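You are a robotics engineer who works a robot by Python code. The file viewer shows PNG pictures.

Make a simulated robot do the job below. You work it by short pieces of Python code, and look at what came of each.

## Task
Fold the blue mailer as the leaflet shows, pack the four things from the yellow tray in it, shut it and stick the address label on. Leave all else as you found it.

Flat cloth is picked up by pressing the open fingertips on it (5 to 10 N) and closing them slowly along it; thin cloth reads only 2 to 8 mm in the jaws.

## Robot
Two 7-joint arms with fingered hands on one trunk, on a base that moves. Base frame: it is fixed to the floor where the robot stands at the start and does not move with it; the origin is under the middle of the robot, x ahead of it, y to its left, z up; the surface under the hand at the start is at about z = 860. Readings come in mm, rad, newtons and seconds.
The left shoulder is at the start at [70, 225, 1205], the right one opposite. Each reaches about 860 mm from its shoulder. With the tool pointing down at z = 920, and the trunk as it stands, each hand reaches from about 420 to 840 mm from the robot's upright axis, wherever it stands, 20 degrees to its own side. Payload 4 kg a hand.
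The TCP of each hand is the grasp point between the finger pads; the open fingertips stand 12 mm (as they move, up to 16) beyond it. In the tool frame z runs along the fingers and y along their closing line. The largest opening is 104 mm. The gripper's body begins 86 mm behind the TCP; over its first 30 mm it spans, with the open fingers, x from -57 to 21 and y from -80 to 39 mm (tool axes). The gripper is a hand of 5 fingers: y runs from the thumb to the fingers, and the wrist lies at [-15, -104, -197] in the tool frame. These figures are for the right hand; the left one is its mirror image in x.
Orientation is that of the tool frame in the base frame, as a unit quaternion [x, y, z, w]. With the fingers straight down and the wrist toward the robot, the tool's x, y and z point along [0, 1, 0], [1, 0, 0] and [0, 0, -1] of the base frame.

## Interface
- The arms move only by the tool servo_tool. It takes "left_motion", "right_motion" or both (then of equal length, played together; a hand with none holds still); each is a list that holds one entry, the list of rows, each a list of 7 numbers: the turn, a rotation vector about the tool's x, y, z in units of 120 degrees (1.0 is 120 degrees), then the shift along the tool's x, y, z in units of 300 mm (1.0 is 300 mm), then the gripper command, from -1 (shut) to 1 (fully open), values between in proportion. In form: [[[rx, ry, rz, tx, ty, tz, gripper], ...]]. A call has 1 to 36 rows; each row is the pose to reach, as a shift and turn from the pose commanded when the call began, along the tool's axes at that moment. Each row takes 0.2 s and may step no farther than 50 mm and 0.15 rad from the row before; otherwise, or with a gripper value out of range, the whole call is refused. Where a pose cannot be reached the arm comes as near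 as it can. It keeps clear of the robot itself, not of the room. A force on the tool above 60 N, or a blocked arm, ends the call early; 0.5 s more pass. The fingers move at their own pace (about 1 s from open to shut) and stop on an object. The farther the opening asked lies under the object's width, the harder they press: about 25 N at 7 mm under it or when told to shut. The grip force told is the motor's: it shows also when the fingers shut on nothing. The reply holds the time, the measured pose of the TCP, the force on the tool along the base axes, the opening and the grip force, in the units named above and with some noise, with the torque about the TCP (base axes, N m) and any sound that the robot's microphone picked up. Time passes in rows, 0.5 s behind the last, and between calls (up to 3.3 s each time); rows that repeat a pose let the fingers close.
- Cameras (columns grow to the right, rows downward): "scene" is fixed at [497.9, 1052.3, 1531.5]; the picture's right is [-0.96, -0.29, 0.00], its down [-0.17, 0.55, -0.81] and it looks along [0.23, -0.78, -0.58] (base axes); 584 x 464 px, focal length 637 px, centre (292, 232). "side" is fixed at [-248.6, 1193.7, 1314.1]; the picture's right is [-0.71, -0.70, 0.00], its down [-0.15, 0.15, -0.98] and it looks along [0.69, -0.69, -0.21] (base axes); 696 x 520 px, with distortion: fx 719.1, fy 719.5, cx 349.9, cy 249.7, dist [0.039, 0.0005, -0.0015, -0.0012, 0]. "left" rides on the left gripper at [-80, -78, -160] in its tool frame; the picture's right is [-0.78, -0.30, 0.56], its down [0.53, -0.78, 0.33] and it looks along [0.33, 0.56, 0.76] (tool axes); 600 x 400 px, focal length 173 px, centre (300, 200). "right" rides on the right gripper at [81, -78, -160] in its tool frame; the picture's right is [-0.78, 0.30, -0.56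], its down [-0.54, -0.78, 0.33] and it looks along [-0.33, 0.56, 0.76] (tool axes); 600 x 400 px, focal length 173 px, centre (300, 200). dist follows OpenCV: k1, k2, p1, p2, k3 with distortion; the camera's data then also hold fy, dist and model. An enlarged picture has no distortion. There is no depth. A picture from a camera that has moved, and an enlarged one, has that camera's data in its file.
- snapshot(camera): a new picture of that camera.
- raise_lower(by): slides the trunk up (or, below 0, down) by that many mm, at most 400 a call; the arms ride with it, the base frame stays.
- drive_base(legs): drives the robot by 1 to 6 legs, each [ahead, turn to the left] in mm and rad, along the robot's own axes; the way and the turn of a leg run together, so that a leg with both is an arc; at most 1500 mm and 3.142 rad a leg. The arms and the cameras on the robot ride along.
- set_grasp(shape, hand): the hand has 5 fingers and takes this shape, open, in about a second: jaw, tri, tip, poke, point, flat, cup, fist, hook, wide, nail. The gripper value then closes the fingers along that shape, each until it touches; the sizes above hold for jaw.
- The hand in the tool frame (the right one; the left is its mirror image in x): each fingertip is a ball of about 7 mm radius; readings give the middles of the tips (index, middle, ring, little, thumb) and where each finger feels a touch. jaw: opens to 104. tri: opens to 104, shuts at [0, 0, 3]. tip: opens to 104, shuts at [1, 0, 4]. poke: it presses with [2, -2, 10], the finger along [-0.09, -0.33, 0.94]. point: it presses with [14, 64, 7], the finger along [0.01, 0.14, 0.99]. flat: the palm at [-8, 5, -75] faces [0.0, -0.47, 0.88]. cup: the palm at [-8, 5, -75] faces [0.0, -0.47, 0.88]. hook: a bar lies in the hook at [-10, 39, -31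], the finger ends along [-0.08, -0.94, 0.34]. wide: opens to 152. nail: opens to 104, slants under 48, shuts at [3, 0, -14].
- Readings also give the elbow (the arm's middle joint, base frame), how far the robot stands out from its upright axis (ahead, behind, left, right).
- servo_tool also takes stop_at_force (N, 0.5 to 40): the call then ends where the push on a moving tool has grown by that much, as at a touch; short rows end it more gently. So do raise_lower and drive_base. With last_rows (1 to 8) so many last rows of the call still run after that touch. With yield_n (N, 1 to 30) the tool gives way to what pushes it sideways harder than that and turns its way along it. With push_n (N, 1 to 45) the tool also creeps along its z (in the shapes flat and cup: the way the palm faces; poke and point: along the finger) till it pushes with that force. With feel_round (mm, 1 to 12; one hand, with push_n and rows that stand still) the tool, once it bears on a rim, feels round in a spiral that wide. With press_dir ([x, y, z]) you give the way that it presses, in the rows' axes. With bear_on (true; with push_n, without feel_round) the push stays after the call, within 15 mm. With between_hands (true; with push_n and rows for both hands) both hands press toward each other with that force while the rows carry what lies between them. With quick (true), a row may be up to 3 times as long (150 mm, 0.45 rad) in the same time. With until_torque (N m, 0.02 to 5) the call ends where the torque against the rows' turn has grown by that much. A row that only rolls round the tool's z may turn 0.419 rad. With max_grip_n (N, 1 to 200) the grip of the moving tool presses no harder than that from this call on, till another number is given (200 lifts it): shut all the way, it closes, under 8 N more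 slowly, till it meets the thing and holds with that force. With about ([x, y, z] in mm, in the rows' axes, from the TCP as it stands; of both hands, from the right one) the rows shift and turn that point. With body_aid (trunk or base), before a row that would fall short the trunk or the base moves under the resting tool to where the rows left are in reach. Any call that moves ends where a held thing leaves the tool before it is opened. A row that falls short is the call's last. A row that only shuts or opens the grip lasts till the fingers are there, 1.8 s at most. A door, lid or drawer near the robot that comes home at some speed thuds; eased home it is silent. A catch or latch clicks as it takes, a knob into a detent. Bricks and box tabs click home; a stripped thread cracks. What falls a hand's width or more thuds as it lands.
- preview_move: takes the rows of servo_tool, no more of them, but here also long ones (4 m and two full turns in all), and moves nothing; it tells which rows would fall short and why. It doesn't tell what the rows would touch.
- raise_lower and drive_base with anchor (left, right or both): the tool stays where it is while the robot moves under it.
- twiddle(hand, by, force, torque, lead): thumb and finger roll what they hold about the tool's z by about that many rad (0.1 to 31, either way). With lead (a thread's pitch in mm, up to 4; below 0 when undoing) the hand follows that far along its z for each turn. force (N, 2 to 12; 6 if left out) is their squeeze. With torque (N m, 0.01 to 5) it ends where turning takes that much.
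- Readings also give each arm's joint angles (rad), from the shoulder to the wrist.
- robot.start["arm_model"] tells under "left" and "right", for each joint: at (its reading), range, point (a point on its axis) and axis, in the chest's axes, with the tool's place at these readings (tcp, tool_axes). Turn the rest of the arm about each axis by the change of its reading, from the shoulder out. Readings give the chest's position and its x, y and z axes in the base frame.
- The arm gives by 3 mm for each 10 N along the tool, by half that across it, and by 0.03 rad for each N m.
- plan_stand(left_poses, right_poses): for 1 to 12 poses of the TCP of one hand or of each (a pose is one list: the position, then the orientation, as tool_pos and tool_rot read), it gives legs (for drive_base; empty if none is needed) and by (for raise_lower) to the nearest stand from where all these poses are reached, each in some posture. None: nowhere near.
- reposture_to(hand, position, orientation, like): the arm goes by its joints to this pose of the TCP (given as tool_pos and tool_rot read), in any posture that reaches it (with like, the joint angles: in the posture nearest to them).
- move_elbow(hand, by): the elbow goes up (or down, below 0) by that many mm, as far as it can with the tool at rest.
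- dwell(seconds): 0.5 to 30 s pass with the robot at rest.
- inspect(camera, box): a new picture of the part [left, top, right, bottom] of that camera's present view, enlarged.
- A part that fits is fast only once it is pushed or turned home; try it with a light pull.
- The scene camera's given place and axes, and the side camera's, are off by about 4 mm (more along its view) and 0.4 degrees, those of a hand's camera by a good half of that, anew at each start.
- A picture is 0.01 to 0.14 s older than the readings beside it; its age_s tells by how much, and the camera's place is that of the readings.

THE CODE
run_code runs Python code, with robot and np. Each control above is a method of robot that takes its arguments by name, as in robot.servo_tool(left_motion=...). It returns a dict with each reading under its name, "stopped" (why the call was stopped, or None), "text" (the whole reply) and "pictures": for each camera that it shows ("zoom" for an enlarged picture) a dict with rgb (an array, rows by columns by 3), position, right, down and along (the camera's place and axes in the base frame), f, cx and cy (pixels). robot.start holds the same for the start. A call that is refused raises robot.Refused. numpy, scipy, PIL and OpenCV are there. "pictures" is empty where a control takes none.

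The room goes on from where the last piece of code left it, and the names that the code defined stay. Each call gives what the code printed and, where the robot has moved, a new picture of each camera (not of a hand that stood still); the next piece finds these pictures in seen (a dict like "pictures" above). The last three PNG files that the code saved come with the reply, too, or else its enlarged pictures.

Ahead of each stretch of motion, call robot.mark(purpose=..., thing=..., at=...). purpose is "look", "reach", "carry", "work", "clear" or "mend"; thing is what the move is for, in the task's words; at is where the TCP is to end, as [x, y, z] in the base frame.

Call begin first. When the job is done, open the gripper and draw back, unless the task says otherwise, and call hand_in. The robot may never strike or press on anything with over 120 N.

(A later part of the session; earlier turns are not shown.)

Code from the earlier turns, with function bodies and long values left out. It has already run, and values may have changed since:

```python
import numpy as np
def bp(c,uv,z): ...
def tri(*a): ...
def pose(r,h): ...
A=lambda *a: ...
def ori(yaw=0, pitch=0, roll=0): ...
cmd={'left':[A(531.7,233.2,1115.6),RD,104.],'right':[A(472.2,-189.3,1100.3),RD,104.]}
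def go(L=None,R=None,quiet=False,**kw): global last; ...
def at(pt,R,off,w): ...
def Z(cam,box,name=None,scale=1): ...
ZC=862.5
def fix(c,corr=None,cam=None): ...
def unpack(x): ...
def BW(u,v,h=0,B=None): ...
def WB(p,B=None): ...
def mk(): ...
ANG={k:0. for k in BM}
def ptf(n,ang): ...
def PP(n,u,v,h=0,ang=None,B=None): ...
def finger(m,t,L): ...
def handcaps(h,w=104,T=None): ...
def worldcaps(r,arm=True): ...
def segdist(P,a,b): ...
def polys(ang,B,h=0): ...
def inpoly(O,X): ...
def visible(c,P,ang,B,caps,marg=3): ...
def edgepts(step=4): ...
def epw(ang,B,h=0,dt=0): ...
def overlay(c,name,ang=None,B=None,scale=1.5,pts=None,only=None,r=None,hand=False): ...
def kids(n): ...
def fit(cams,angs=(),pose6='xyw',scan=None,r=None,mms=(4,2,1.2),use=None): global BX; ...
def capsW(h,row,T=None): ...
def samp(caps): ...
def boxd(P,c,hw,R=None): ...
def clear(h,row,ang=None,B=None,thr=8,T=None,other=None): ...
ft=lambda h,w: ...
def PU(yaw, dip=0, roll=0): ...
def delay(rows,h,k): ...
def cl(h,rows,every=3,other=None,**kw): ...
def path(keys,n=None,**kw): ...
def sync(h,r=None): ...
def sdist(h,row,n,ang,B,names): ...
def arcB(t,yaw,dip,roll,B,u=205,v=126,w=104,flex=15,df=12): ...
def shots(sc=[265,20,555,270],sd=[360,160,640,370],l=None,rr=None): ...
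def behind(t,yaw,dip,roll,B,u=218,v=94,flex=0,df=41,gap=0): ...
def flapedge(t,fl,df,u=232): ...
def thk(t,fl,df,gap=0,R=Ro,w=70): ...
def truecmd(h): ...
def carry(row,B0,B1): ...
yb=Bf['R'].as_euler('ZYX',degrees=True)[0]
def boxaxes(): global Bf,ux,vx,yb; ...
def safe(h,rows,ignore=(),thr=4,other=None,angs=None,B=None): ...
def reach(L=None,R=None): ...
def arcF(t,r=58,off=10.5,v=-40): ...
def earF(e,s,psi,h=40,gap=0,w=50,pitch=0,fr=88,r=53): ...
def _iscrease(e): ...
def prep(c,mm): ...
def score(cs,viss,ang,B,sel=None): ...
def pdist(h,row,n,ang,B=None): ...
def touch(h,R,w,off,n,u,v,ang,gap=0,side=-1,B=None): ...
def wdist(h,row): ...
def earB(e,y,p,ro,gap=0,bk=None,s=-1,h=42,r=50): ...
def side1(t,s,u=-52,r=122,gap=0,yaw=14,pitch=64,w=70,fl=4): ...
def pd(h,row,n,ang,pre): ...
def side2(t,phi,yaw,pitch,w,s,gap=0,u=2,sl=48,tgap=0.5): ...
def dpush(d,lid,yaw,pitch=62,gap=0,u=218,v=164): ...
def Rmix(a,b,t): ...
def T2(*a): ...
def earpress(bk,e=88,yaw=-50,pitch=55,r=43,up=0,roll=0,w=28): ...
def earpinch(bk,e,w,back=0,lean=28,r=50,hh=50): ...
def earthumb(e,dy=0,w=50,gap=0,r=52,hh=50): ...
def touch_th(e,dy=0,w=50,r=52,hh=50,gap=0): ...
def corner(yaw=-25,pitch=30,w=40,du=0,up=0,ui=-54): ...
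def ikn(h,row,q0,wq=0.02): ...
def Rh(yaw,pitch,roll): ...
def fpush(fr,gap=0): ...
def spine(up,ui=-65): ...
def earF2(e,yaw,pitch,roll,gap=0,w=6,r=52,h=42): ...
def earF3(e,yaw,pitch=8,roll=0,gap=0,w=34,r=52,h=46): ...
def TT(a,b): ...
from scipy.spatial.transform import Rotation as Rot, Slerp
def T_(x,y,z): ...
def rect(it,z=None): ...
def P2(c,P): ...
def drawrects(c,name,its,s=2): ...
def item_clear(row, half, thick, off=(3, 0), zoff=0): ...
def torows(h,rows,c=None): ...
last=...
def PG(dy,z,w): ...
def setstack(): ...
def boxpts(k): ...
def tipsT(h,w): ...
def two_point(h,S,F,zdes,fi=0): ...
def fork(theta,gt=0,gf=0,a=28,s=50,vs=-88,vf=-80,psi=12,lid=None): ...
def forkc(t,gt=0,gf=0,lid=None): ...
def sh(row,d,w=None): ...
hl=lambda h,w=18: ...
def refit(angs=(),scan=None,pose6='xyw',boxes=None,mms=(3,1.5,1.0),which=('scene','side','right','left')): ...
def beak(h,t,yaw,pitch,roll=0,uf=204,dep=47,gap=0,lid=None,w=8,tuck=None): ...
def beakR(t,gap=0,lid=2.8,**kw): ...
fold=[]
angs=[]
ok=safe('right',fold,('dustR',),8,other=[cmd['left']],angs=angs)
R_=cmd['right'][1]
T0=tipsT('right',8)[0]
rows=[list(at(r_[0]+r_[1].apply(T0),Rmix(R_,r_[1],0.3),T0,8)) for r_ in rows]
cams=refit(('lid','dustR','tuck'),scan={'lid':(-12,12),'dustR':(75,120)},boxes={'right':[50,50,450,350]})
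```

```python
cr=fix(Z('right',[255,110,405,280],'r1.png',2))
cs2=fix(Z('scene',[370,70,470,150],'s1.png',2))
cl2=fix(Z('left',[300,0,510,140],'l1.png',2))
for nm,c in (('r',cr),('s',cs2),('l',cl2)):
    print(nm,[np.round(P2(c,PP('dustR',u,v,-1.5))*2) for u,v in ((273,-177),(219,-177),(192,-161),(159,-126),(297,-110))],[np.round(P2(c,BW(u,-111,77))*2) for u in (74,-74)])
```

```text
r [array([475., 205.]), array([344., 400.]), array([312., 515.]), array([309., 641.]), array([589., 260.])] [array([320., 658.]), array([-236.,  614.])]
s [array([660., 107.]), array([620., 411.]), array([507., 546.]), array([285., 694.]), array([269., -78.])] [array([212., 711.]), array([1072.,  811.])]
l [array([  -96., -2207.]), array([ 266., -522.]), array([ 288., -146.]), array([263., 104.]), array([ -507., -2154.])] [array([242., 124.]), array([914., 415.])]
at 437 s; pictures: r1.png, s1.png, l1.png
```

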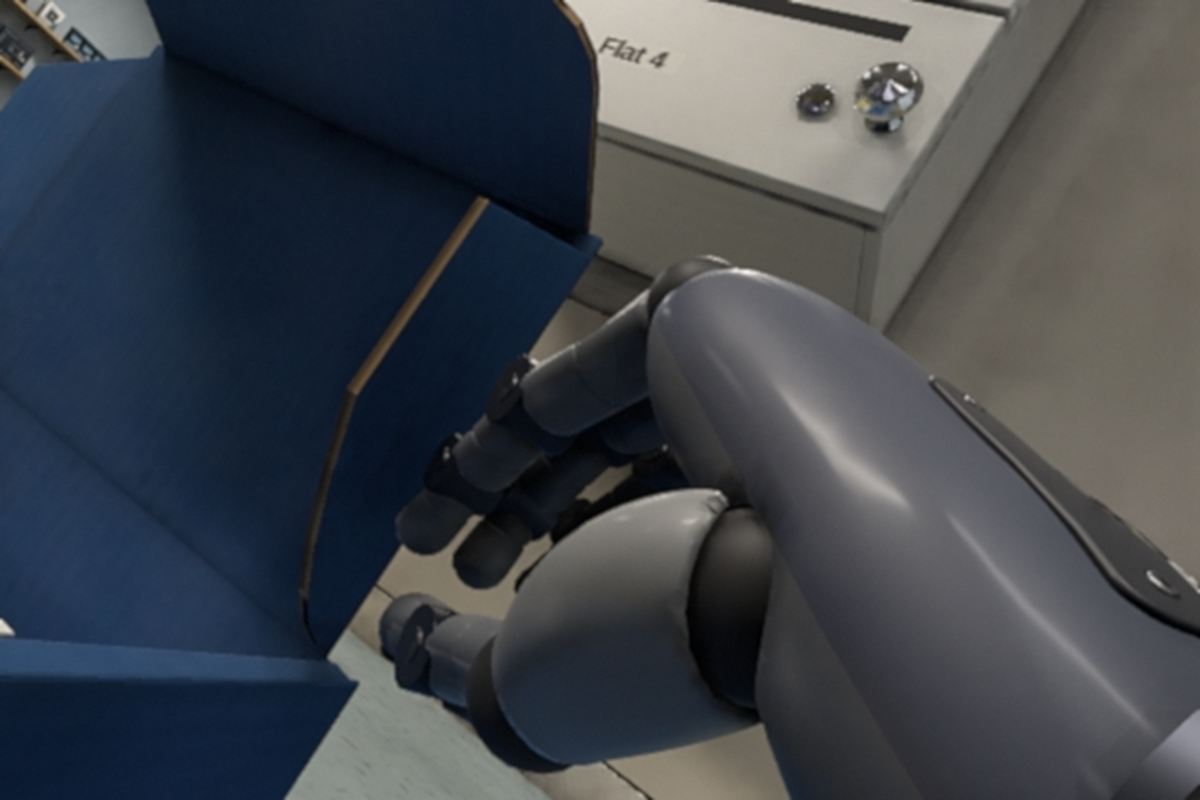

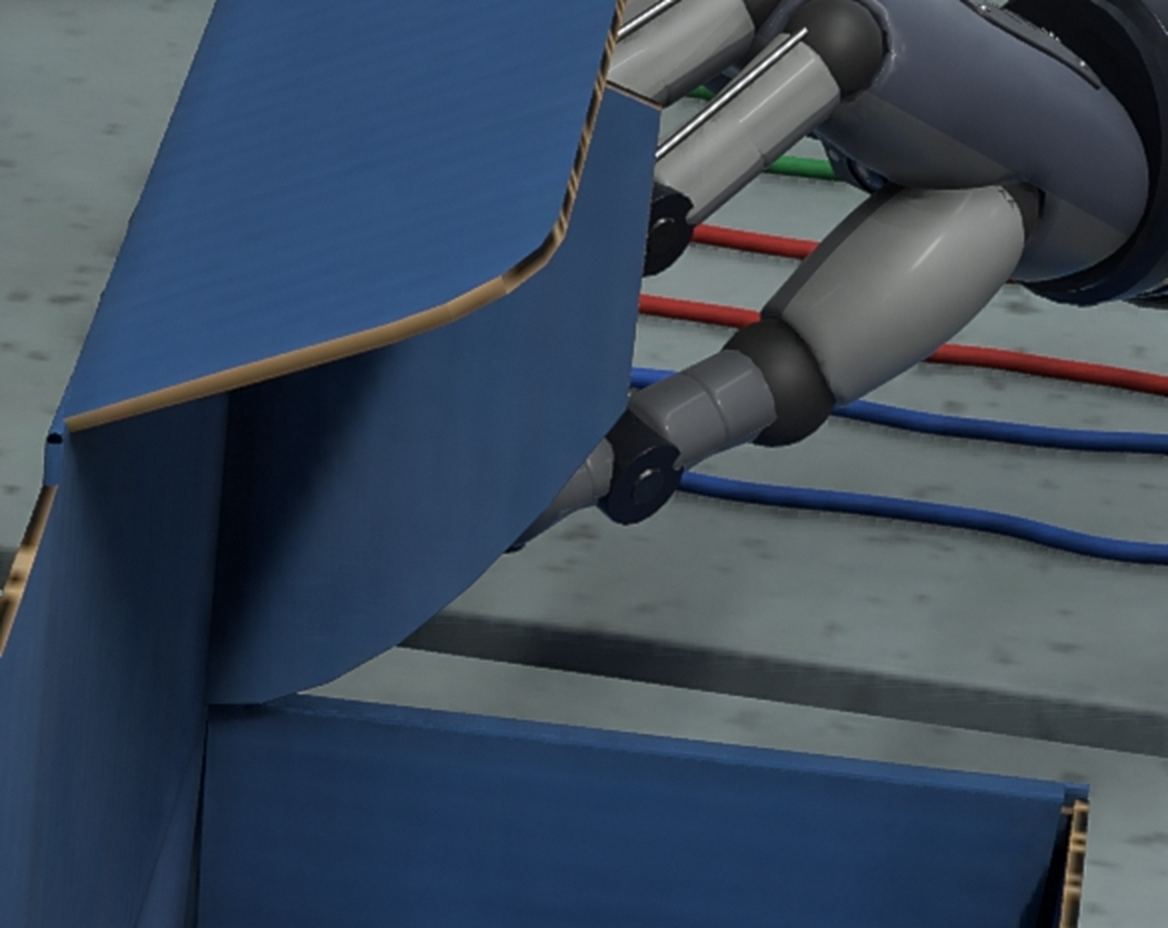

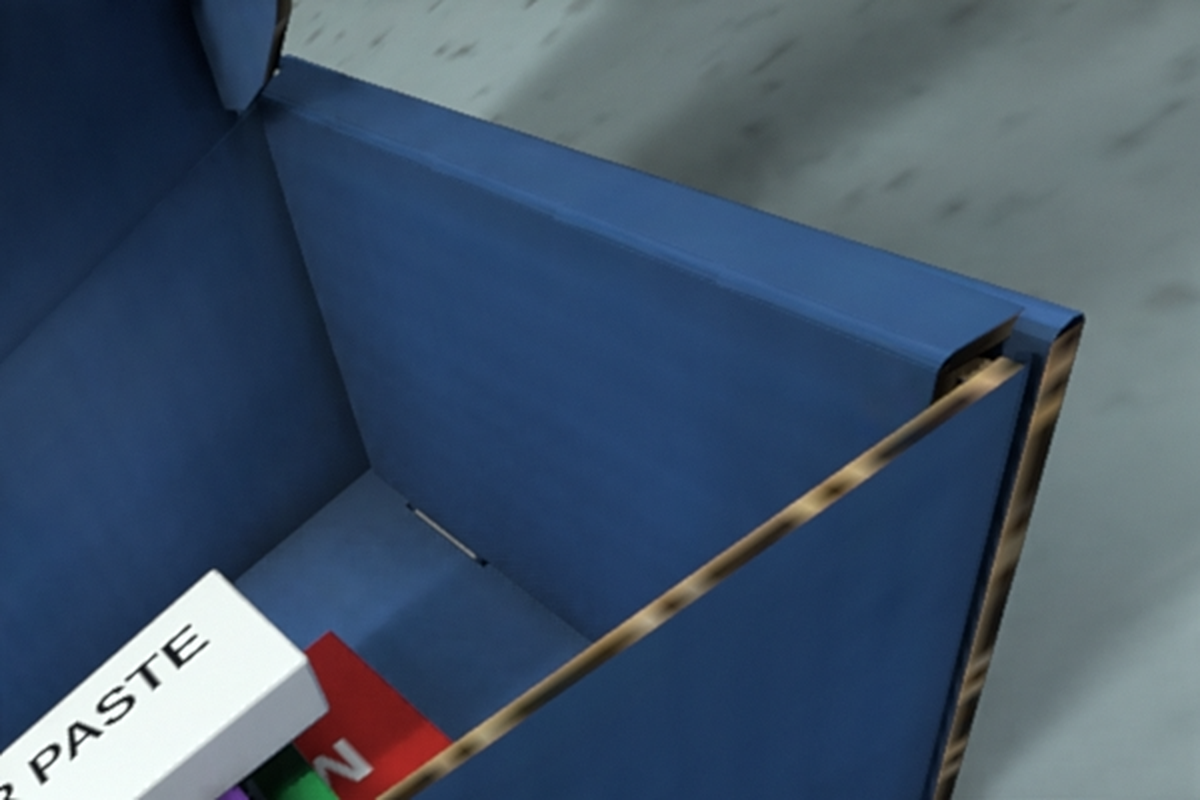

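```python
def T2(*a): 
    P=tri(*[(c,(uv[0]/2,uv[1]/2)) for c,uv in a]); P=P[0] if isinstance(P,tuple) else P; return np.round(WB(P),1)
print('tip top',T2((cr,(483,200)),(cs2,(660,108))))
print('tip low',T2((cr,(353,392)),(cs2,(627,410))))
print('root 16',T2((cr,(310,625)),(cs2,(265,703)),(cl2,(243,110))))
print('lid corner',T2((cr,(324,657)),(cl2,(258,103))))
print('wall outer back corner',T2((cr,(357,682)),(cl2,(287,56))))
for uv in ((265,105),(600,232),(940,366)): print('inner top edge',np.round(WB(bp(cl2,(uv[0]/2,uv[1]/2),ZC+76)),1))
for uv in ((287,56),(1083,316)): print('outer top edge',np.round(WB(bp(cl2,(uv[0]/2,uv[1]/2),ZC+77)),1))
```

```text
tip top [   9.9 -110.5  196.4]
tip low [   9.4 -110.5  143.1]
root 16 [  64.4 -107.5   83. ]
lid corner [  70.9 -113.4   78.8]
wall outer back corner [  79.  -122.9   77.5]
inner top edge [  75.2 -115.9   76. ]
inner top edge [ -18.7 -116.5   76. ]
inner top edge [ -70.  -116.4   76. ]
outer top edge [  80.6 -123.5   77. ]
outer top edge [ -76.  -123.3   77. ]
at 437 s; pictures: none, as the robot has not moved
```

```python
p_,R_=truecmd('left'); print(p_-np.array(last['left_tool_pos']), (R_*pose(last,'left')[1].inv()).as_rotvec(degrees=True))
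cmd['left']=[p_,R_,18]
sync('right'); cmd['right'][2]=8
def beakL(t,gap=0,lid=2.8,**kw):
    T=[-5,15,35,60,90,115,137,150]
    return beak('left',t,-np.interp(t,T,[80,78,73,66,56,46,38,36]),np.interp(t,T,[25,28,35,44,54,58,62,64]),-np.interp(t,T,[9,7,4,0,0,0,0,0]),gap=gap,lid=lid,tuck=68,**kw)
st,an,nm,Q=beakL(-3.8,gap=8,lid=0.8); print(nm,Q,np.round(WB(st[0])),wdist('left',st))
pm,Rm_=pose(last,'left'); Rl=ori(yb,0)
l1=[pm+A(0,0,3),Rm_,19]
keysL=[l1,[BW(-77,40,50),Rl,21],[BW(-76,48,98),Rl,22],[BW(-55,150,125),Rmix(Rl,st[1],0.35),12],[BW(25,222,140),Rmix(Rl,st[1],0.75),8],[BW(98,212,138),Rmix(Rl,st[1],0.98),8],st]
rL=[l1]+path(keysL,n=22)
Rr=ori(yb,1); cR_=cmd['right']
keysR=[cR_,[BW(-15,-150,125),Rmix(cR_[1],Rr,0.3),12],[BW(-62,-95,118),Rmix(cR_[1],Rr,0.8),24],[BW(-75,-52,100),Rr,26],[BW(-77.5,-50,68),Rr,22],[BW(-80,-50,14.5),Rr,18]]
rR=path(keysR,n=17); rR=[cR_]*(len(rL)-len(rR))+rR
for i,(a,b) in enumerate(zip(rL,rR)):
    print(i,np.round(WB(a[0])),clear('left',a,None,None,9),'|',np.round(WB(b[0])),clear('right',b,None,None,9,None,a))
print(reach(L=rL,R=rR))
```

```text
[ -0.86   1.81 -10.58] [0.18 2.56 0.59]
idx3 [204.06 156.88 -18.37] [102. 168. 125.] 564.8057846375914
0 [-77.  40.  16.] {'base': ('mid3', 5.0), 'front': ('th3', 7.6), 'table': ('mid3', 8.0), 'green': ('mid2', 7.2), 'white': ('mid1', 6.3)} | [  30. -143.  118.] {}
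1 [-77.  40.  20.] {'base': ('mid3', 9.0), 'front': ('th3', 7.8), 'green': ('mid2', 8.9), 'white': ('mid1', 6.1)} | [  30. -143.  118.] {}
2 [-77.  40.  32.] {'front': ('idx3', 8.2)} | [  30. -143.  118.] {}
3 [-77.  40.  52.] {'front': ('idx3', 7.8)} | [  30. -143.  118.] {}
4 [-76.  44.  84.] {'front': ('idx3', 8.0)} | [  30. -143.  118.] {}
5 [-75.  52. 102.] {} | [  30. -143.  118.] {}
6 [-73.  69. 110.] {} | [  28. -144.  119.] {}
7 [-69.  92. 115.] {} | [  20. -146.  120.] {}
8 [-64. 117. 120.] {} | [   9. -149.  122.] {}
9 [-58. 139. 123.] {} | [  -4. -150.  124.] {}
10 [-52. 157. 127.] {} | [ -15. -150.  125.] {}
11 [-42. 174. 130.] {} | [ -25. -147.  125.] {}
12 [-29. 191. 134.] {} | [ -34. -140.  124.] {}
13 [-14. 206. 137.] {} | [ -42. -130.  123.] {}
14 [  3. 217. 139.] {} | [ -50. -118.  121.] {}
15 [ 20. 222. 140.] {} | [ -57. -105.  120.] {}
16 [ 41. 221. 140.] {} | [-64. -90. 117.] {}
17 [ 68. 219. 139.] {} | [-70. -68. 111.] {}
18 [ 91. 215. 139.] {} | [-75. -52. 100.] {}
19 [100. 208. 137.] {} | [-78. -50.  66.] {'front': ('idx3', 7.0)}
20 [102. 188. 131.] {'dustL': ('idx3', 7.3)} | [-79. -50.  37.] {'front': ('idx3', 5.3), 'inR': ('lit1', 7.6)}
21 [103. 173. 127.] {'dustL': ('idx3', 7.8)} | [-80. -50.  20.] {'front': ('idx3', 5.1), 'inR': ('lit1', 7.3), 'white': ('mid1', 7.9)}
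22 [102. 168. 125.] {'dustL': ('idx3', 8.0)} | [-80. -50.  14.] {'base': ('mid3', 3.5), 'front': ('idx3', 5.2), 'inR': ('lit1', 7.2), 'table': ('mid3', 6.5), 'white': ('mid1', 8.1)}
right hand would fall short: row 16, 17, 18, 19, 20, 21, 22, 23 (row 16: joint 5 at its end (1 is at the shoulder); short by 6.0 mm and 0.035 rad; another posture of the arm reaches the last pose; with body_aid the robot looks for a place from which the rows are in reach)
False
at 437 s; pictures: scene, side
```

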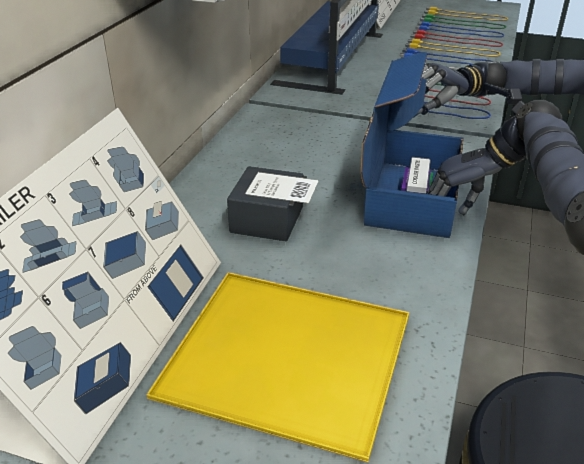

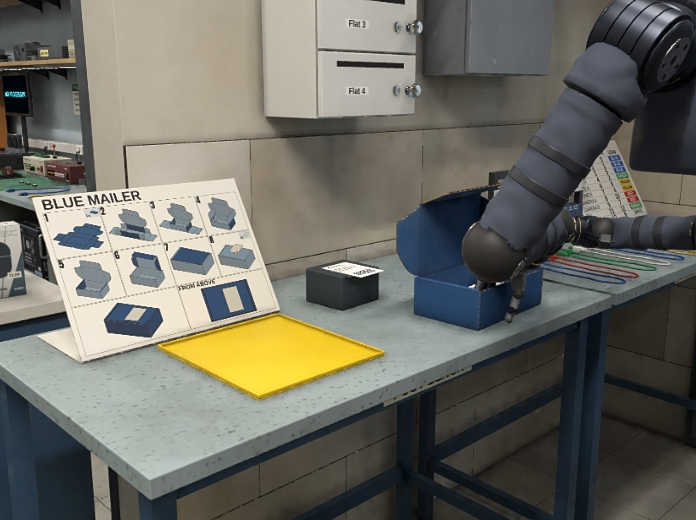

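```python
Tq=np.array(last['left_torque'])
cmd['left']=[p_,Rot.from_rotvec(-0.03*Tq)*pose(last,'left')[1],18]
keysR=[cR_,[BW(-5,-158,122),ori(yb+50,30),12],[BW(-50,-135,120),ori(yb+40,4),20],[BW(-68,-85,116),ori(yb+14,-2),25],[BW(-75,-52,100),Rr,26],[BW(-77.5,-50,68),Rr,22],[BW(-80,-50,14.5),Rr,18]]
rR=path(keysR,n=21); print(len(rR)); rR=[cR_]*(len(rL)-len(rR))+rR
print(len(rL),len(rR))
for i,(a,b) in enumerate(zip(rL,rR)):
    print(i,np.round(WB(b[0])),clear('right',b,None,None,9,None,a))
print(reach(L=rL,R=rR))
```

```text
22
23 23
0 [  30. -143.  118.] {}
1 [  29. -143.  118.] {}
2 [  27. -146.  119.] {}
3 [  23. -150.  120.] {}
4 [  16. -154.  121.] {}
5 [   8. -157.  121.] {}
6 [   0. -158.  122.] {}
7 [  -9. -158.  122.] {}
8 [ -19. -155.  122.] {}
9 [ -31. -149.  121.] {}
10 [ -42. -142.  121.] {}
11 [ -50. -135.  120.] {}
12 [ -55. -127.  119.] {}
13 [ -60. -115.  119.] {}
14 [ -63. -102.  118.] {}
15 [-67. -89. 116.] {}
16 [-70. -73. 114.] {}
17 [-73. -57. 106.] {}
18 [-76. -51.  88.] {}
19 [-78. -50.  54.] {'front': ('idx3', 6.4), 'inR': ('lit2', 8.7)}
20 [-79. -50.  32.] {'front': ('idx3', 5.3), 'inR': ('lit1', 7.5)}
21 [-80. -50.  19.] {'base': ('mid3', 7.9), 'front': ('idx3', 5.1), 'inR': ('lit1', 7.3), 'white': ('mid1', 8.0)}
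22 [-80. -50.  14.] {'base': ('mid3', 3.5), 'front': ('idx3', 5.2), 'inR': ('lit1', 7.2), 'table': ('mid3', 6.5), 'white': ('mid1', 8.1)}
True
at 437 s; pictures: scene, side
```

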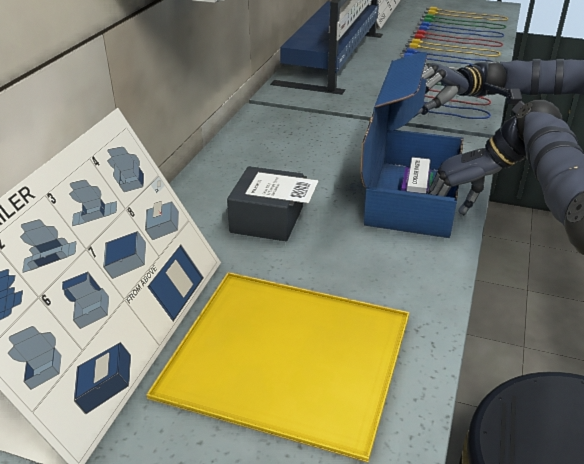

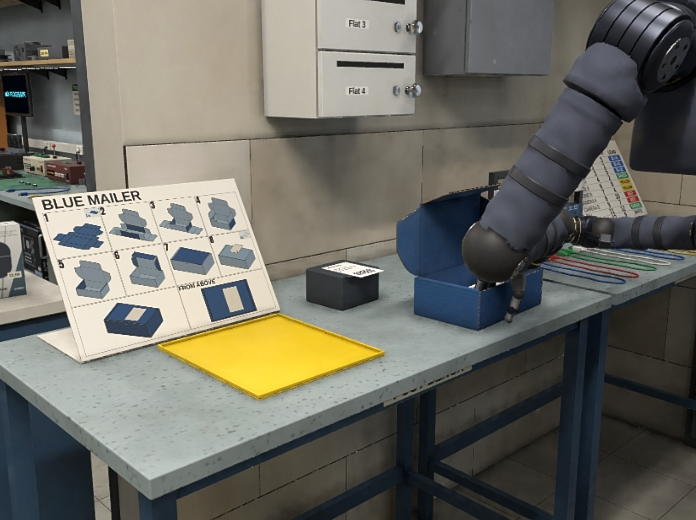

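```python
robot.mark(purpose='reach',thing='left dust flap (right hand holds the mailer)',at=list(np.round(st[0])))
r=go(L=rL[:17],R=rR[:17])
sync('left'); sync('right')
cams=refit(('lid','dustR','dustL'),which=('scene','side','right'))
st,an,nm,Q=beakL(ANG['dustL'],gap=8,lid=ANG['lid']); Rr=ori(yb,1)
rL2=path([cmd['left'],[BW(92,214,138),Rmix(cmd['left'][1],st[1],0.9),8],st],n=8)
rR2=path([cmd['right'],[BW(-75,-52,100),Rr,26],[BW(-77.5,-50,68),Rr,22],[BW(-80,-50,14.5),Rr,18]],n=8)
ok=safe('left',rL2,(),5,other=rR2) and safe('right',rR2,('base',),4,other=rL2); print(ok)
if ok and reach(L=rL2,R=rR2):
    r=go(L=rL2,R=rR2)
```

```text
t 441.5 stopped: None
  left p [ 617.2  190.8 1003. ] dp [ 1.73 -0.34  0.59] dR [0.  0.5 0.4] F [-0.5, -0.1, -0.1] T [-0.01, -0.02, 0.0] w 7.2 gf 0.0 q [ 0.86  1.05 -1.3   1.62  2.23 -0.6  -1.08]
  right p [ 514.6 -107.4  976.4] dp [ 0.01 -0.37  0.25] dR [0.4 0.2 0.5] F [0.6, -0.2, 0.4] T [-0.01, 0.0, 0.01] w 25.8 gf 0.1 q [ 0.07  0.44 -0.63  2.24  0.07 -1.48  0.59]
   | left joints allow a turn about the tool's z of: [2.443, -0.175]
   | right joints allow a turn about the tool's z of: [1.222, -4.363]
box [582.63 -28.82 862.5 ] [1.95 0.   0.  ] {'front': np.float64(92.7), 'back': np.float64(89.5), 'lid': np.float64(0.7), 'tuck': np.float64(67.7), 'feL': np.float64(89.4), 'beL': np.float64(92.8), 'dustL': np.float64(-0.7), 'outL': 90, 'spL': 88, 'inL': 92, 'feR': 91, 'beR': 91, 'dustR': np.float64(88.1), 'outR': 90, 'spR': 86, 'inR': 94}
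True
t 443.7 stopped: None
  left p [675.7 144.  986.2] dp [-1.03  0.37 -1.31] dR [0.1 0.2 0.1] F [-0.1, 0.2, 0.2] T [-0.02, -0.04, 0.01] w 7.2 gf 0.0 q [ 0.9   0.71 -1.21  1.15  2.34 -0.96 -1.43]
  right p [504.  -80.9 878.1] dp [-0.38  0.61  1.1 ] dR [-0.3 -0.1 -0. ] F [-0.5, -0.3, -0.1] T [0.02, -0.05, -0.01] w 19.0 gf 0.0 q [-0.05  0.34 -0.75  1.98 -0.27 -1.24  0.83]
   | left joints allow a turn about the tool's z of: [1.222, -0.698]
   | right joints allow a turn about the tool's z of: [1.047, -4.538]
at 444 s; pictures: scene, right, left, side, 757_zoom.png, 758_zoom.png, 759_zoom.png
```

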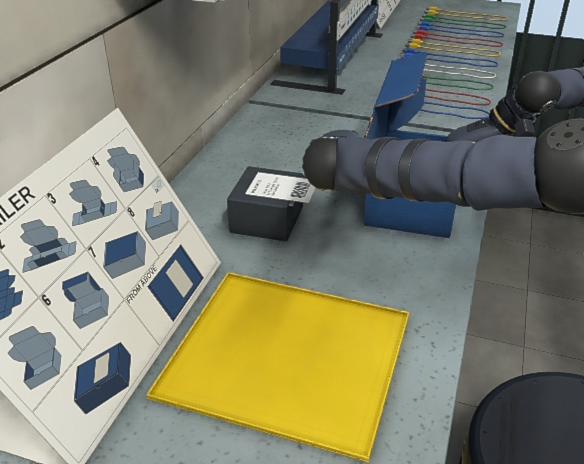

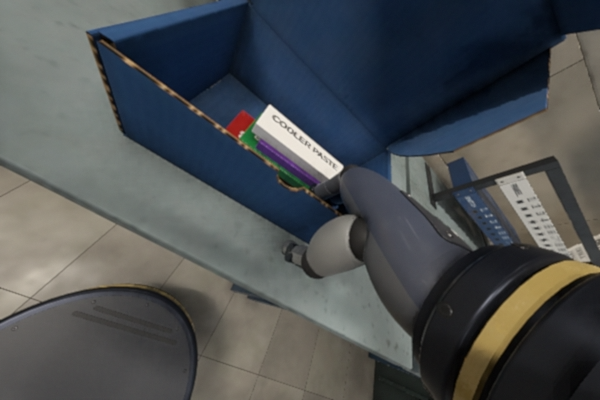

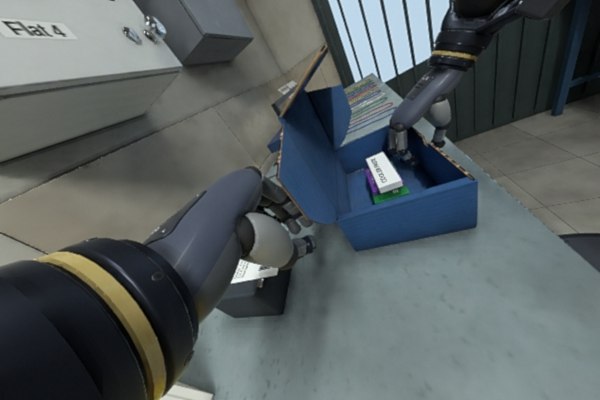

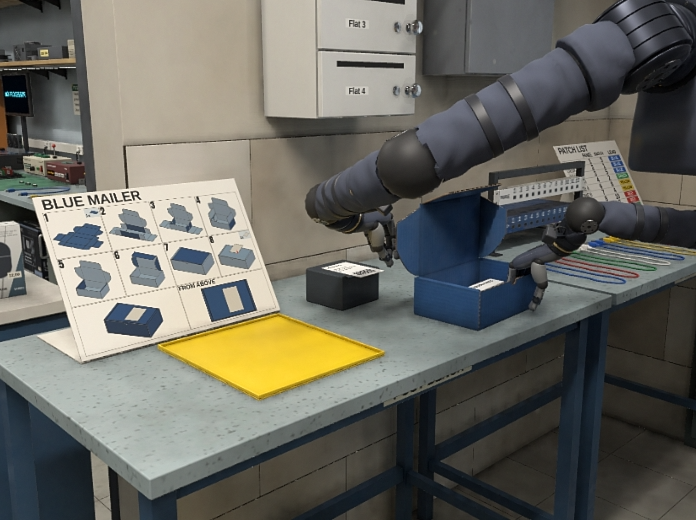

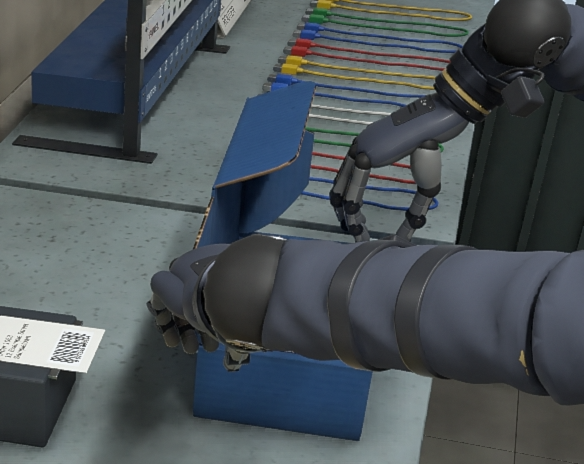

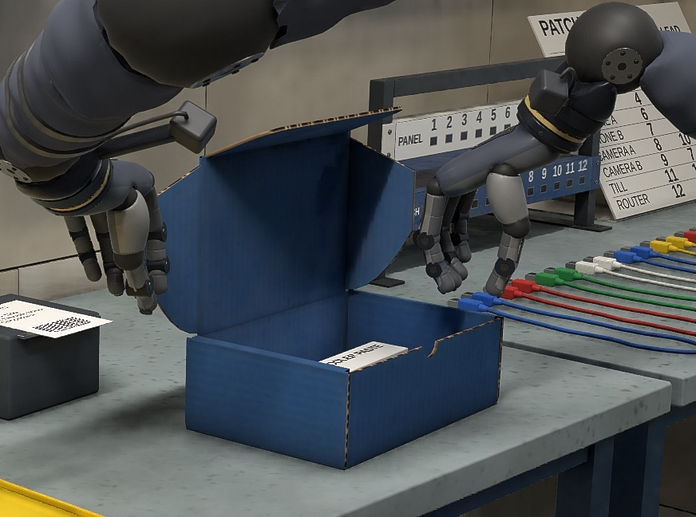

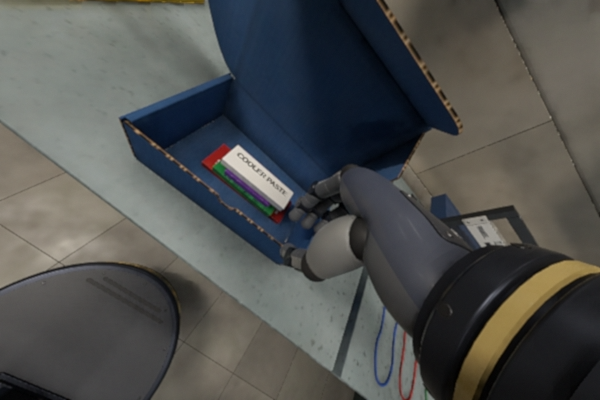

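```python
robot.mark(purpose='work',thing='blue mailer (hold down)',at=[504,-81,874])
r=go(R=[cmd['right']]*4,push_n=18,bear_on=True,quiet=True)
sync('left')
cams=refit(('lid','dustL','dustR'),boxes={'left':[200,30,500,280]})
fold=[];angs=[]
for t,l,g in ((ANG['dustL'],ANG['lid'],3),(ANG['dustL'],ANG['lid'],0),(2,2.5,0),(9,5,0),(18,6,0),(28,7,0),(39,7,0),(50,7,0),(61,7,0),(72,6.5,0)):
    row,an,nm,Q=beakL(t,g,l); fold.append(row); angs.append(an)
fold2=[];angs2=[]
for t,l in ((83,6),(94,4.5),(105,3),(115,2),(124,1),(132,0),(137,-0.5)):
    row,an,nm,Q=beakL(t,-0.8,l); fold2.append(row); angs2.append(an)
ok=safe('left',fold+fold2,('dustL',),8,other=[cmd['right']],angs=angs+angs2); print(ok)
robot.mark(purpose='work',thing='left dust flap',at=list(np.round(fold2[-1][0])))
if ok and reach(L=fold+fold2):
    r=go(L=fold); ANG['dustL']=68; ANG['lid']=7
    print(last['left_fingertips'])
    cams=refit(('lid','dustL'),scan={'lid':(-3,24),'dustL':(30,90)},boxes={'left':[150,30,550,330]})
    overlay(cams[2],'ov0.png',scale=1.5); overlay(cams[3],'ov1.png',scale=1.5); overlay(cams[1],'ov2.png',scale=1.2)
```

```text
box [583.19 -29.18 862.5 ] [1.83 0.   0.  ] {'front': np.float64(92.7), 'back': np.float64(89.5), 'lid': np.float64(0.7), 'tuck': np.float64(67.7), 'feL': np.float64(89.4), 'beL': np.float64(92.8), 'dustL': np.float64(-2.3), 'outL': 90, 'spL': 88, 'inL': 92, 'feR': 91, 'beR': 91, 'dustR': np.float64(87.5), 'outR': 90, 'spR': 86, 'inR': 94}
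True
t 447.5 stopped: None
  left p [610.8 117.5 981.6] dp [ 0.65 -0.53  2.22] dR [ 0.1 -0.2 -0.1] F [0.5, 1.6, 0.5] T [0.01, 0.03, 0.01] w 8.0 gf 0.2 q [ 0.18  0.73 -0.62  1.58  2.47 -0.59 -1.85]
  right p [505.2 -81.  874. ] dp [-2.39  0.01  5.15] dR [ 0.  -0.4  0.1] F [-5.3, -2.8, 17.5] T [0.06, -0.25, -0.01] w 19.0 gf 0.0 q [-0.06  0.34 -0.75  1.96 -0.28 -1.2   0.84]
   | left_touch: [[-10.7, 14.7, 7.1], -, -, -, -]
   | right_still pressing with: 18
   | right_touch: [[9.9, 16.6, 12.1], [-7.7, 14.7, 11.7], -, -, -]
   | left joints allow a turn about the tool's z of: [2.618, -1.396]
[[-5.3, 10.7, 3.3], [11.7, 10.8, 3.6], [26.3, 12.1, 0.4], [42.3, 13.5, -11.7], [0.3, -12.1, 3.2]]
box [582.97 -29.36 862.5 ] [1.85 0.   0.  ] {'front': np.float64(92.7), 'back': np.float64(89.5), 'lid': np.float64(9.6), 'tuck': np.float64(67.7), 'feL': np.float64(89.4), 'beL': np.float64(92.8), 'dustL': np.float64(69.5), 'outL': 90, 'spL': 88, 'inL': 92, 'feR': 91, 'beR': 91, 'dustR': np.float64(87.5), 'outR': 90, 'spR': 86, 'inR': 94}
at 448 s; pictures: scene, right, left, side, ov0.png, ov1.png, ov2.png
```

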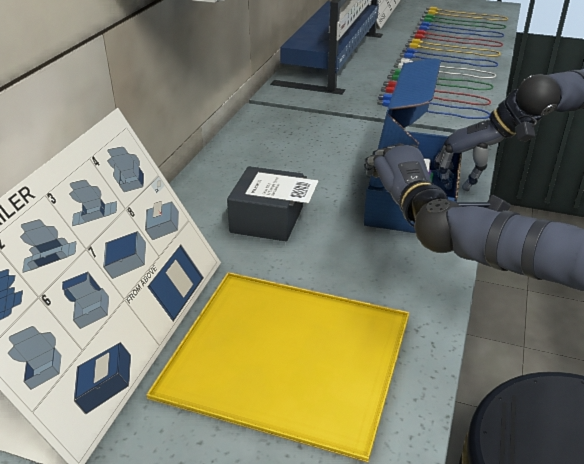

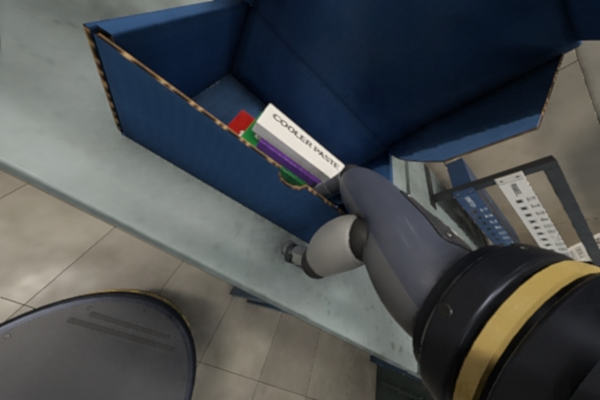

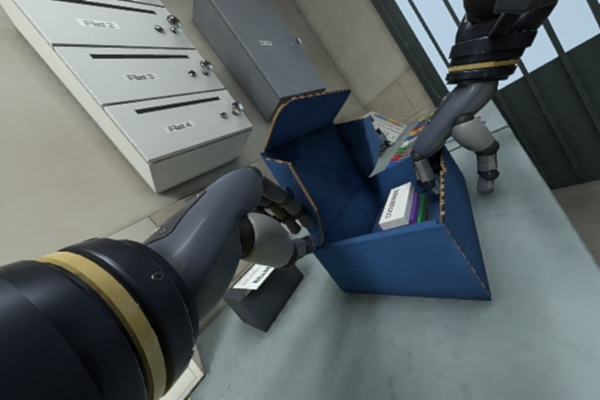

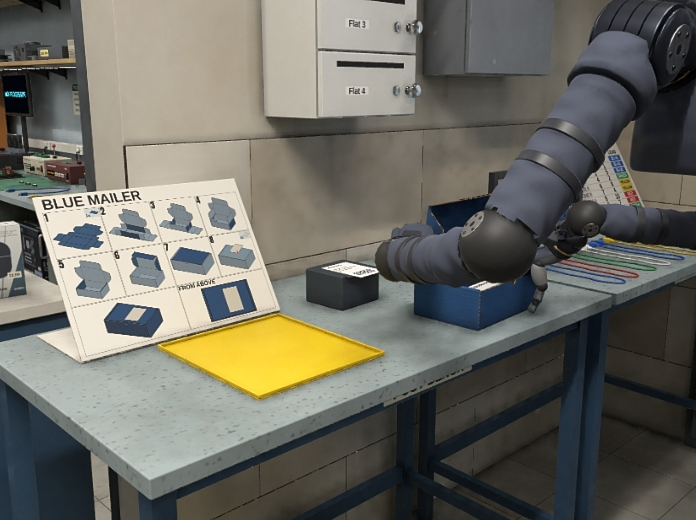

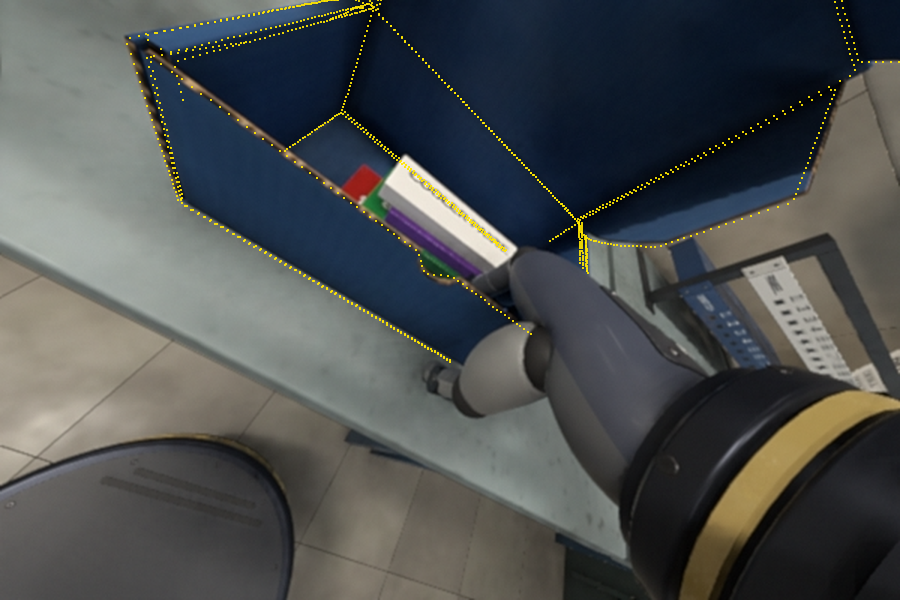

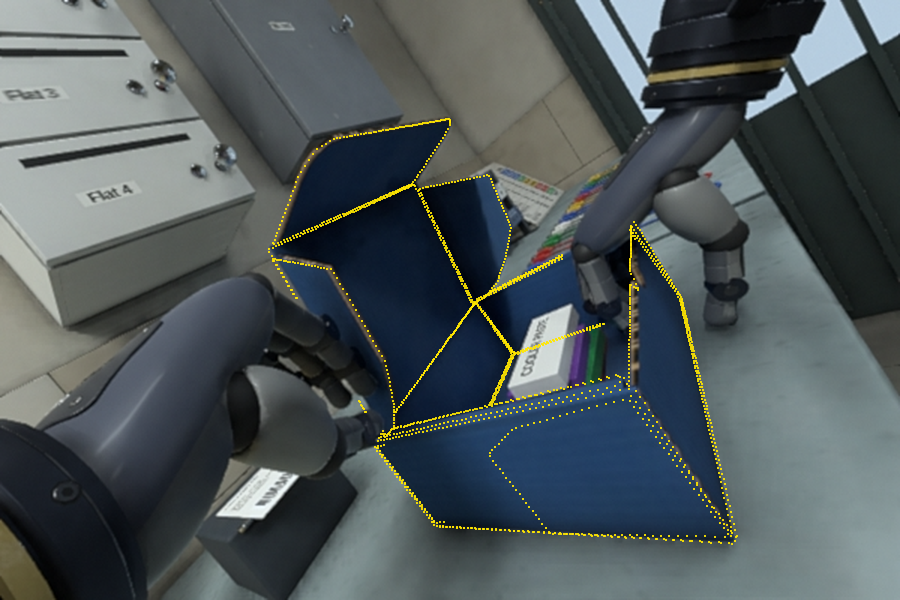

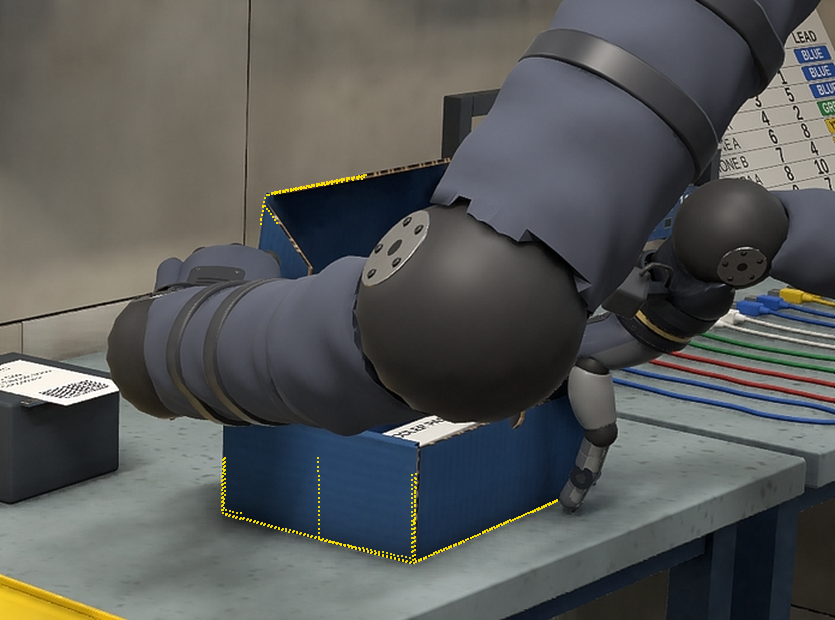

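```python
sync('left'); cmd['left'][2]=8
fold2=[];angs2=[]
for t,l in ((80,8),(91,6),(102,4.5),(112,3),(122,1.5),(130,0.5),(136,0),(140,-0.5)):
    row,an,nm,Q=beakL(t,-0.8,l); fold2.append(row); angs2.append(an)
ok=safe('left',fold2,('dustL',),8,other=[cmd['right']],angs=angs2); print(ok)
if ok and reach(L=fold2):
    r=go(L=fold2); ANG['dustL']=138; ANG['lid']=0
    cams=refit(('lid','dustL'),scan={'lid':(-12,12),'dustL':(110,155)},boxes={'left':[150,30,550,330]})
    overlay(cams[0],'ov0.png',scale=1.5); overlay(cams[3],'ov1.png',scale=1.5)
```

```text
True
t 449.6 stopped: None
  left p [617.4  60.9 981. ] dp [-0.46 -1.05 -1.26] dR [-0.1  0.3 -0.4] F [-1.0, 2.3, 0.5] T [-0.04, 0.01, 0.0] w 6.9 gf 0.0 q [-0.15  0.19 -0.27  1.63  2.42 -0.47 -2.26]
  right p [507.3 -81.2 874.5] dp [-0.29 -0.19  5.65] dR [-0.1 -0.4  0.1] F [-0.7, -2.1, 15.2] T [0.0, -0.25, 0.0] w 20.3 gf 0.0 q [-0.05  0.34 -0.75  1.96 -0.29 -1.2   0.84]
   | left_touch: [[-9.4, 12.3, 13.2], -, -, -, -]
   | right_still pressing with: 18
   | right_touch: [[9.8, 17.9, 11.6], [-8.2, 15.2, 12.1], -, -, -]
   | left joints allow a turn about the tool's z of: [5.236, -0.698]
box [584.94 -30.27 862.5 ] [1.33 0.   0.  ] {'front': np.float64(92.7), 'back': np.float64(89.5), 'lid': np.float64(0.7), 'tuck': np.float64(67.7), 'feL': np.float64(89.4), 'beL': np.float64(92.8), 'dustL': np.float64(138.1), 'outL': 90, 'spL': 88, 'inL': 92, 'feR': 91, 'beR': 91, 'dustR': np.float64(87.5), 'outR': 90, 'spR': 86, 'inR': 94}
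at 450 s; pictures: scene, left, side, ov0.png, ov1.png
```

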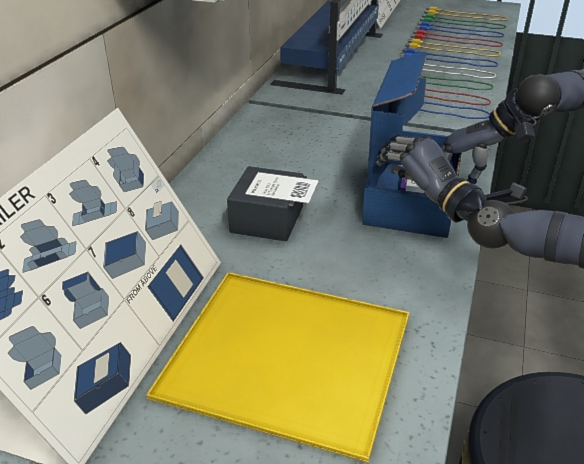

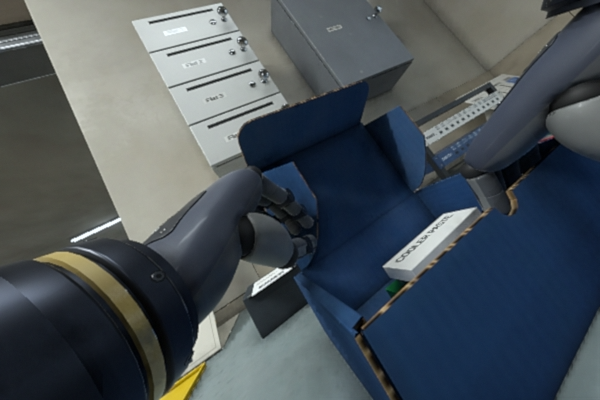

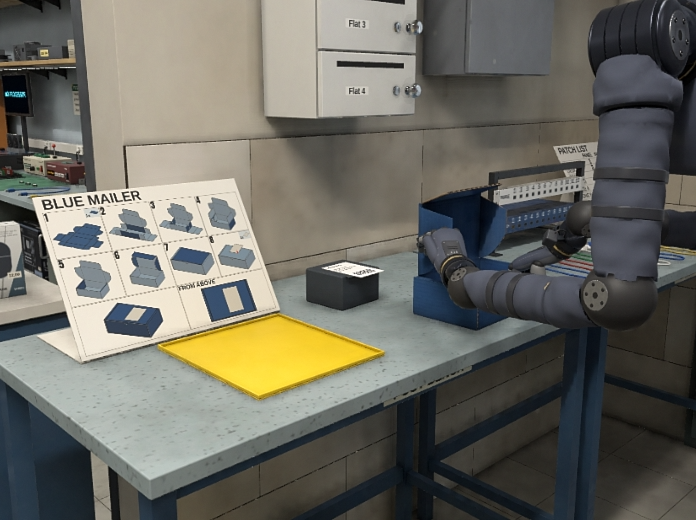

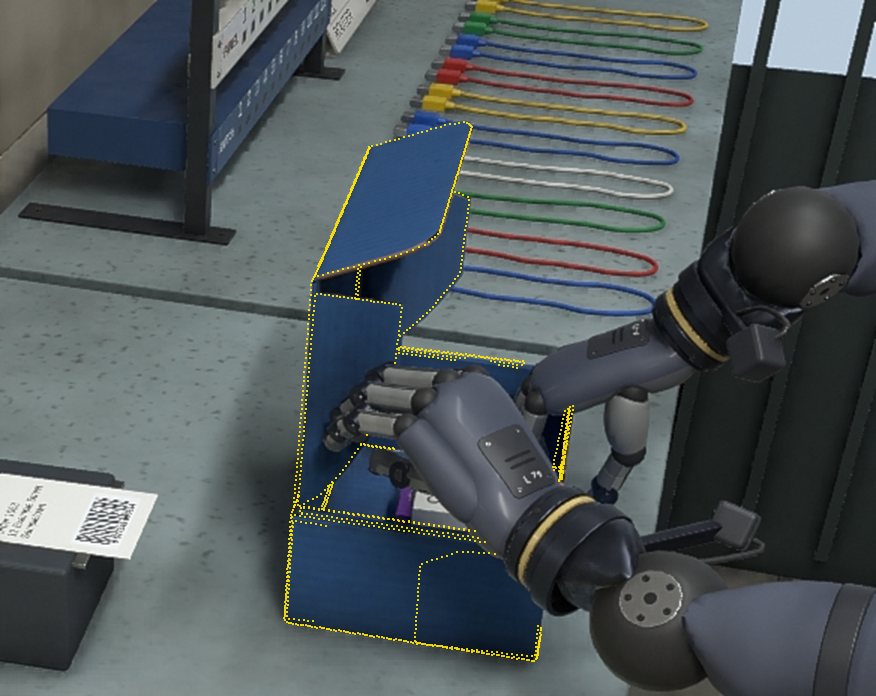

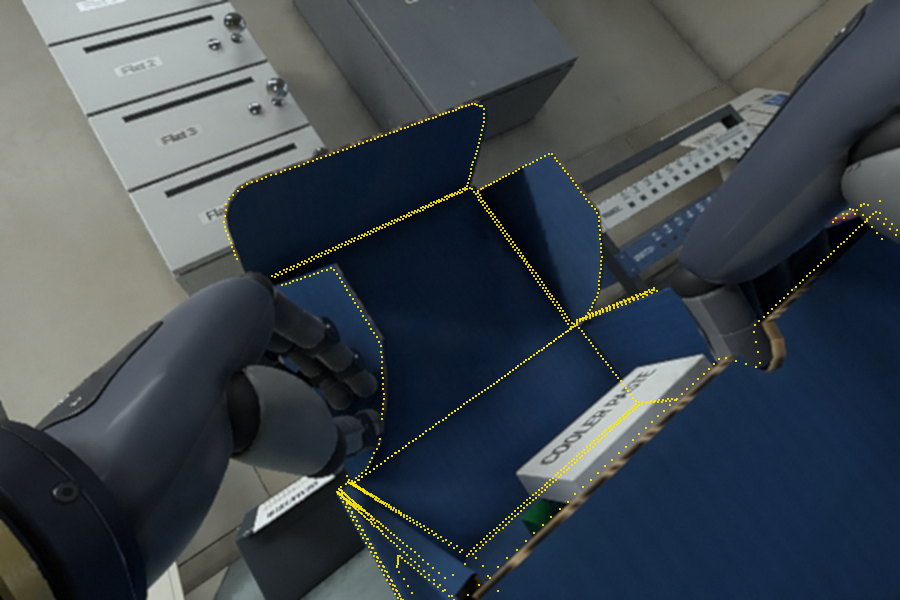

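```python
DL,SS=112,37
def angs_(phi,tk=66,dl=94): 
    an=dict(ANG); an.update(lid=phi,tuck=tk,dustL=dl); return an
def lidpush(phi,pitch,w,gap=0,d=DL,v=11,tk=66):
    an=angs_(phi,tk); R=ori(yb,pitch)
    row,nm,Q=touch('left',R,w,tipsT('left',w)[1],'lid',154+d,v,an,gap,-1)
    return row,an,nm,Q
def clamp(phi,tk,gt=0,gf=0,d=DL,s=SS):
    an=angs_(phi,tk)
    F=PP('lid',154+d,11,-10.3-gf,an); S=PP('tuck',303+s,0,-10.8-gt,an)
    e=WB(F)-WB(S); dist=np.hypot(e[0],e[2]); w=dist-15.0
    T=tipsT('left',w); a=T[1]-T[4]
    pitch=np.degrees(np.arctan2(e[2],e[0])+np.arctan2(a[2],a[1])); R=ori(yb,pitch)
    return [S-R.apply(T[4]),R,w],an,pitch
for phi,pit,w in ((0,-8,104),(0,0,104),(10,-2,104),(25,8,100),(40,18,92),(50,22,84)):
    row,an,nm,Q=lidpush(phi,pit,w)
    print(phi,pit,np.round(WB(row[0])),nm,np.round(Q),round(wdist('left',row)),clear('left',row,an,None,25,None,cmd['right']))
for phi,tk in ((50,66),(52,80),(54,95),(56,107),(63,107),(69,107)):
    row,an,pit=clamp(phi,tk)
    tip=WB(PP('tuck',373,0,-3,an))
    print(phi,tk,np.round(WB(row[0])),round(row[2]),round(pit),'tip',np.round(tip,1),round(wdist('left',row)),clear('left',row,an,None,12))
print(WB(PP('front',-153,50,0)),WB(PP('front',-153,50,-3)))
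```

```text
0 -8 [ 32.  -0. 201.] idx3 [267.  -6. -10.] 445 {'lid': ('idx3', 0.0), 'tuck': ('lit2', 4.3)}
0 0 [ 33.   0. 193.] idx2 [306.  -7. -11.] 428 {'lid': ('idx2', 0.0), 'tuck': ('idx1', 0.7)}
10 -2 [ 11.   0. 195.] idx3 [267.  -6. -10.] 416 {'lid': ('idx3', 0.0), 'tuck': ('th1', 4.9)}
25 8 [-16.  -0. 179.] idx3 [267.  -6. -10.] 384 {'lid': ('idx3', 0.0), 'tuck': ('th1', 2.3)}
40 18 [-37.  -0. 158.] idx3 [267.  -6. -10.] 375 {'lid': ('idx3', 0.1), 'tuck': ('th2', -2.5), 'hand': ('cam', 'wrist', 24.8)}
50 22 [-48.  -0. 143.] idx3 [267.  -6. -10.] 378 {'lid': ('idx3', 0.0), 'tuck': ('th2', -9.9), 'hand': ('cam', 'wrist', -1.5)}
50 66 [-36.  -0. 166.] 59 -7 tip [-100.1    0.   146.3] 399 {'lid': ('mid3', 0.0), 'tuck': ('th3', 0.0)}
52 80 [-38.   0. 157.] 55 2 tip [-93.4  -0.  125.6] 385 {'lid': ('mid3', -0.0), 'tuck': ('th3', -0.0)}
54 95 [-39.   0. 149.] 51 12 tip [-81.3   0.  107.5] 380 {'lid': ('idx3', -0.0), 'tuck': ('th3', 0.0)}
56 107 [-38.   0. 142.] 46 20 tip [-69.1   0.   95.5] 383 {'lid': ('idx3', -0.1), 'tuck': ('th3', 0.0)}
63 107 [-45.  -0. 128.] 46 27 tip [-70.2  -0.   77.5] 393 {'lid': ('idx3', -0.1), 'tuck': ('th3', 0.0)}
69 107 [-50.  -0. 115.] 46 33 tip [-69.5   0.   62. ] 407 {'lid': ('idx3', -0.1), 'tuck': ('th3', 0.0)}
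[-73.45  50.    75.92] [-76.45  50.    76.06]
at 450 s; pictures: none, as the robot has not moved
```

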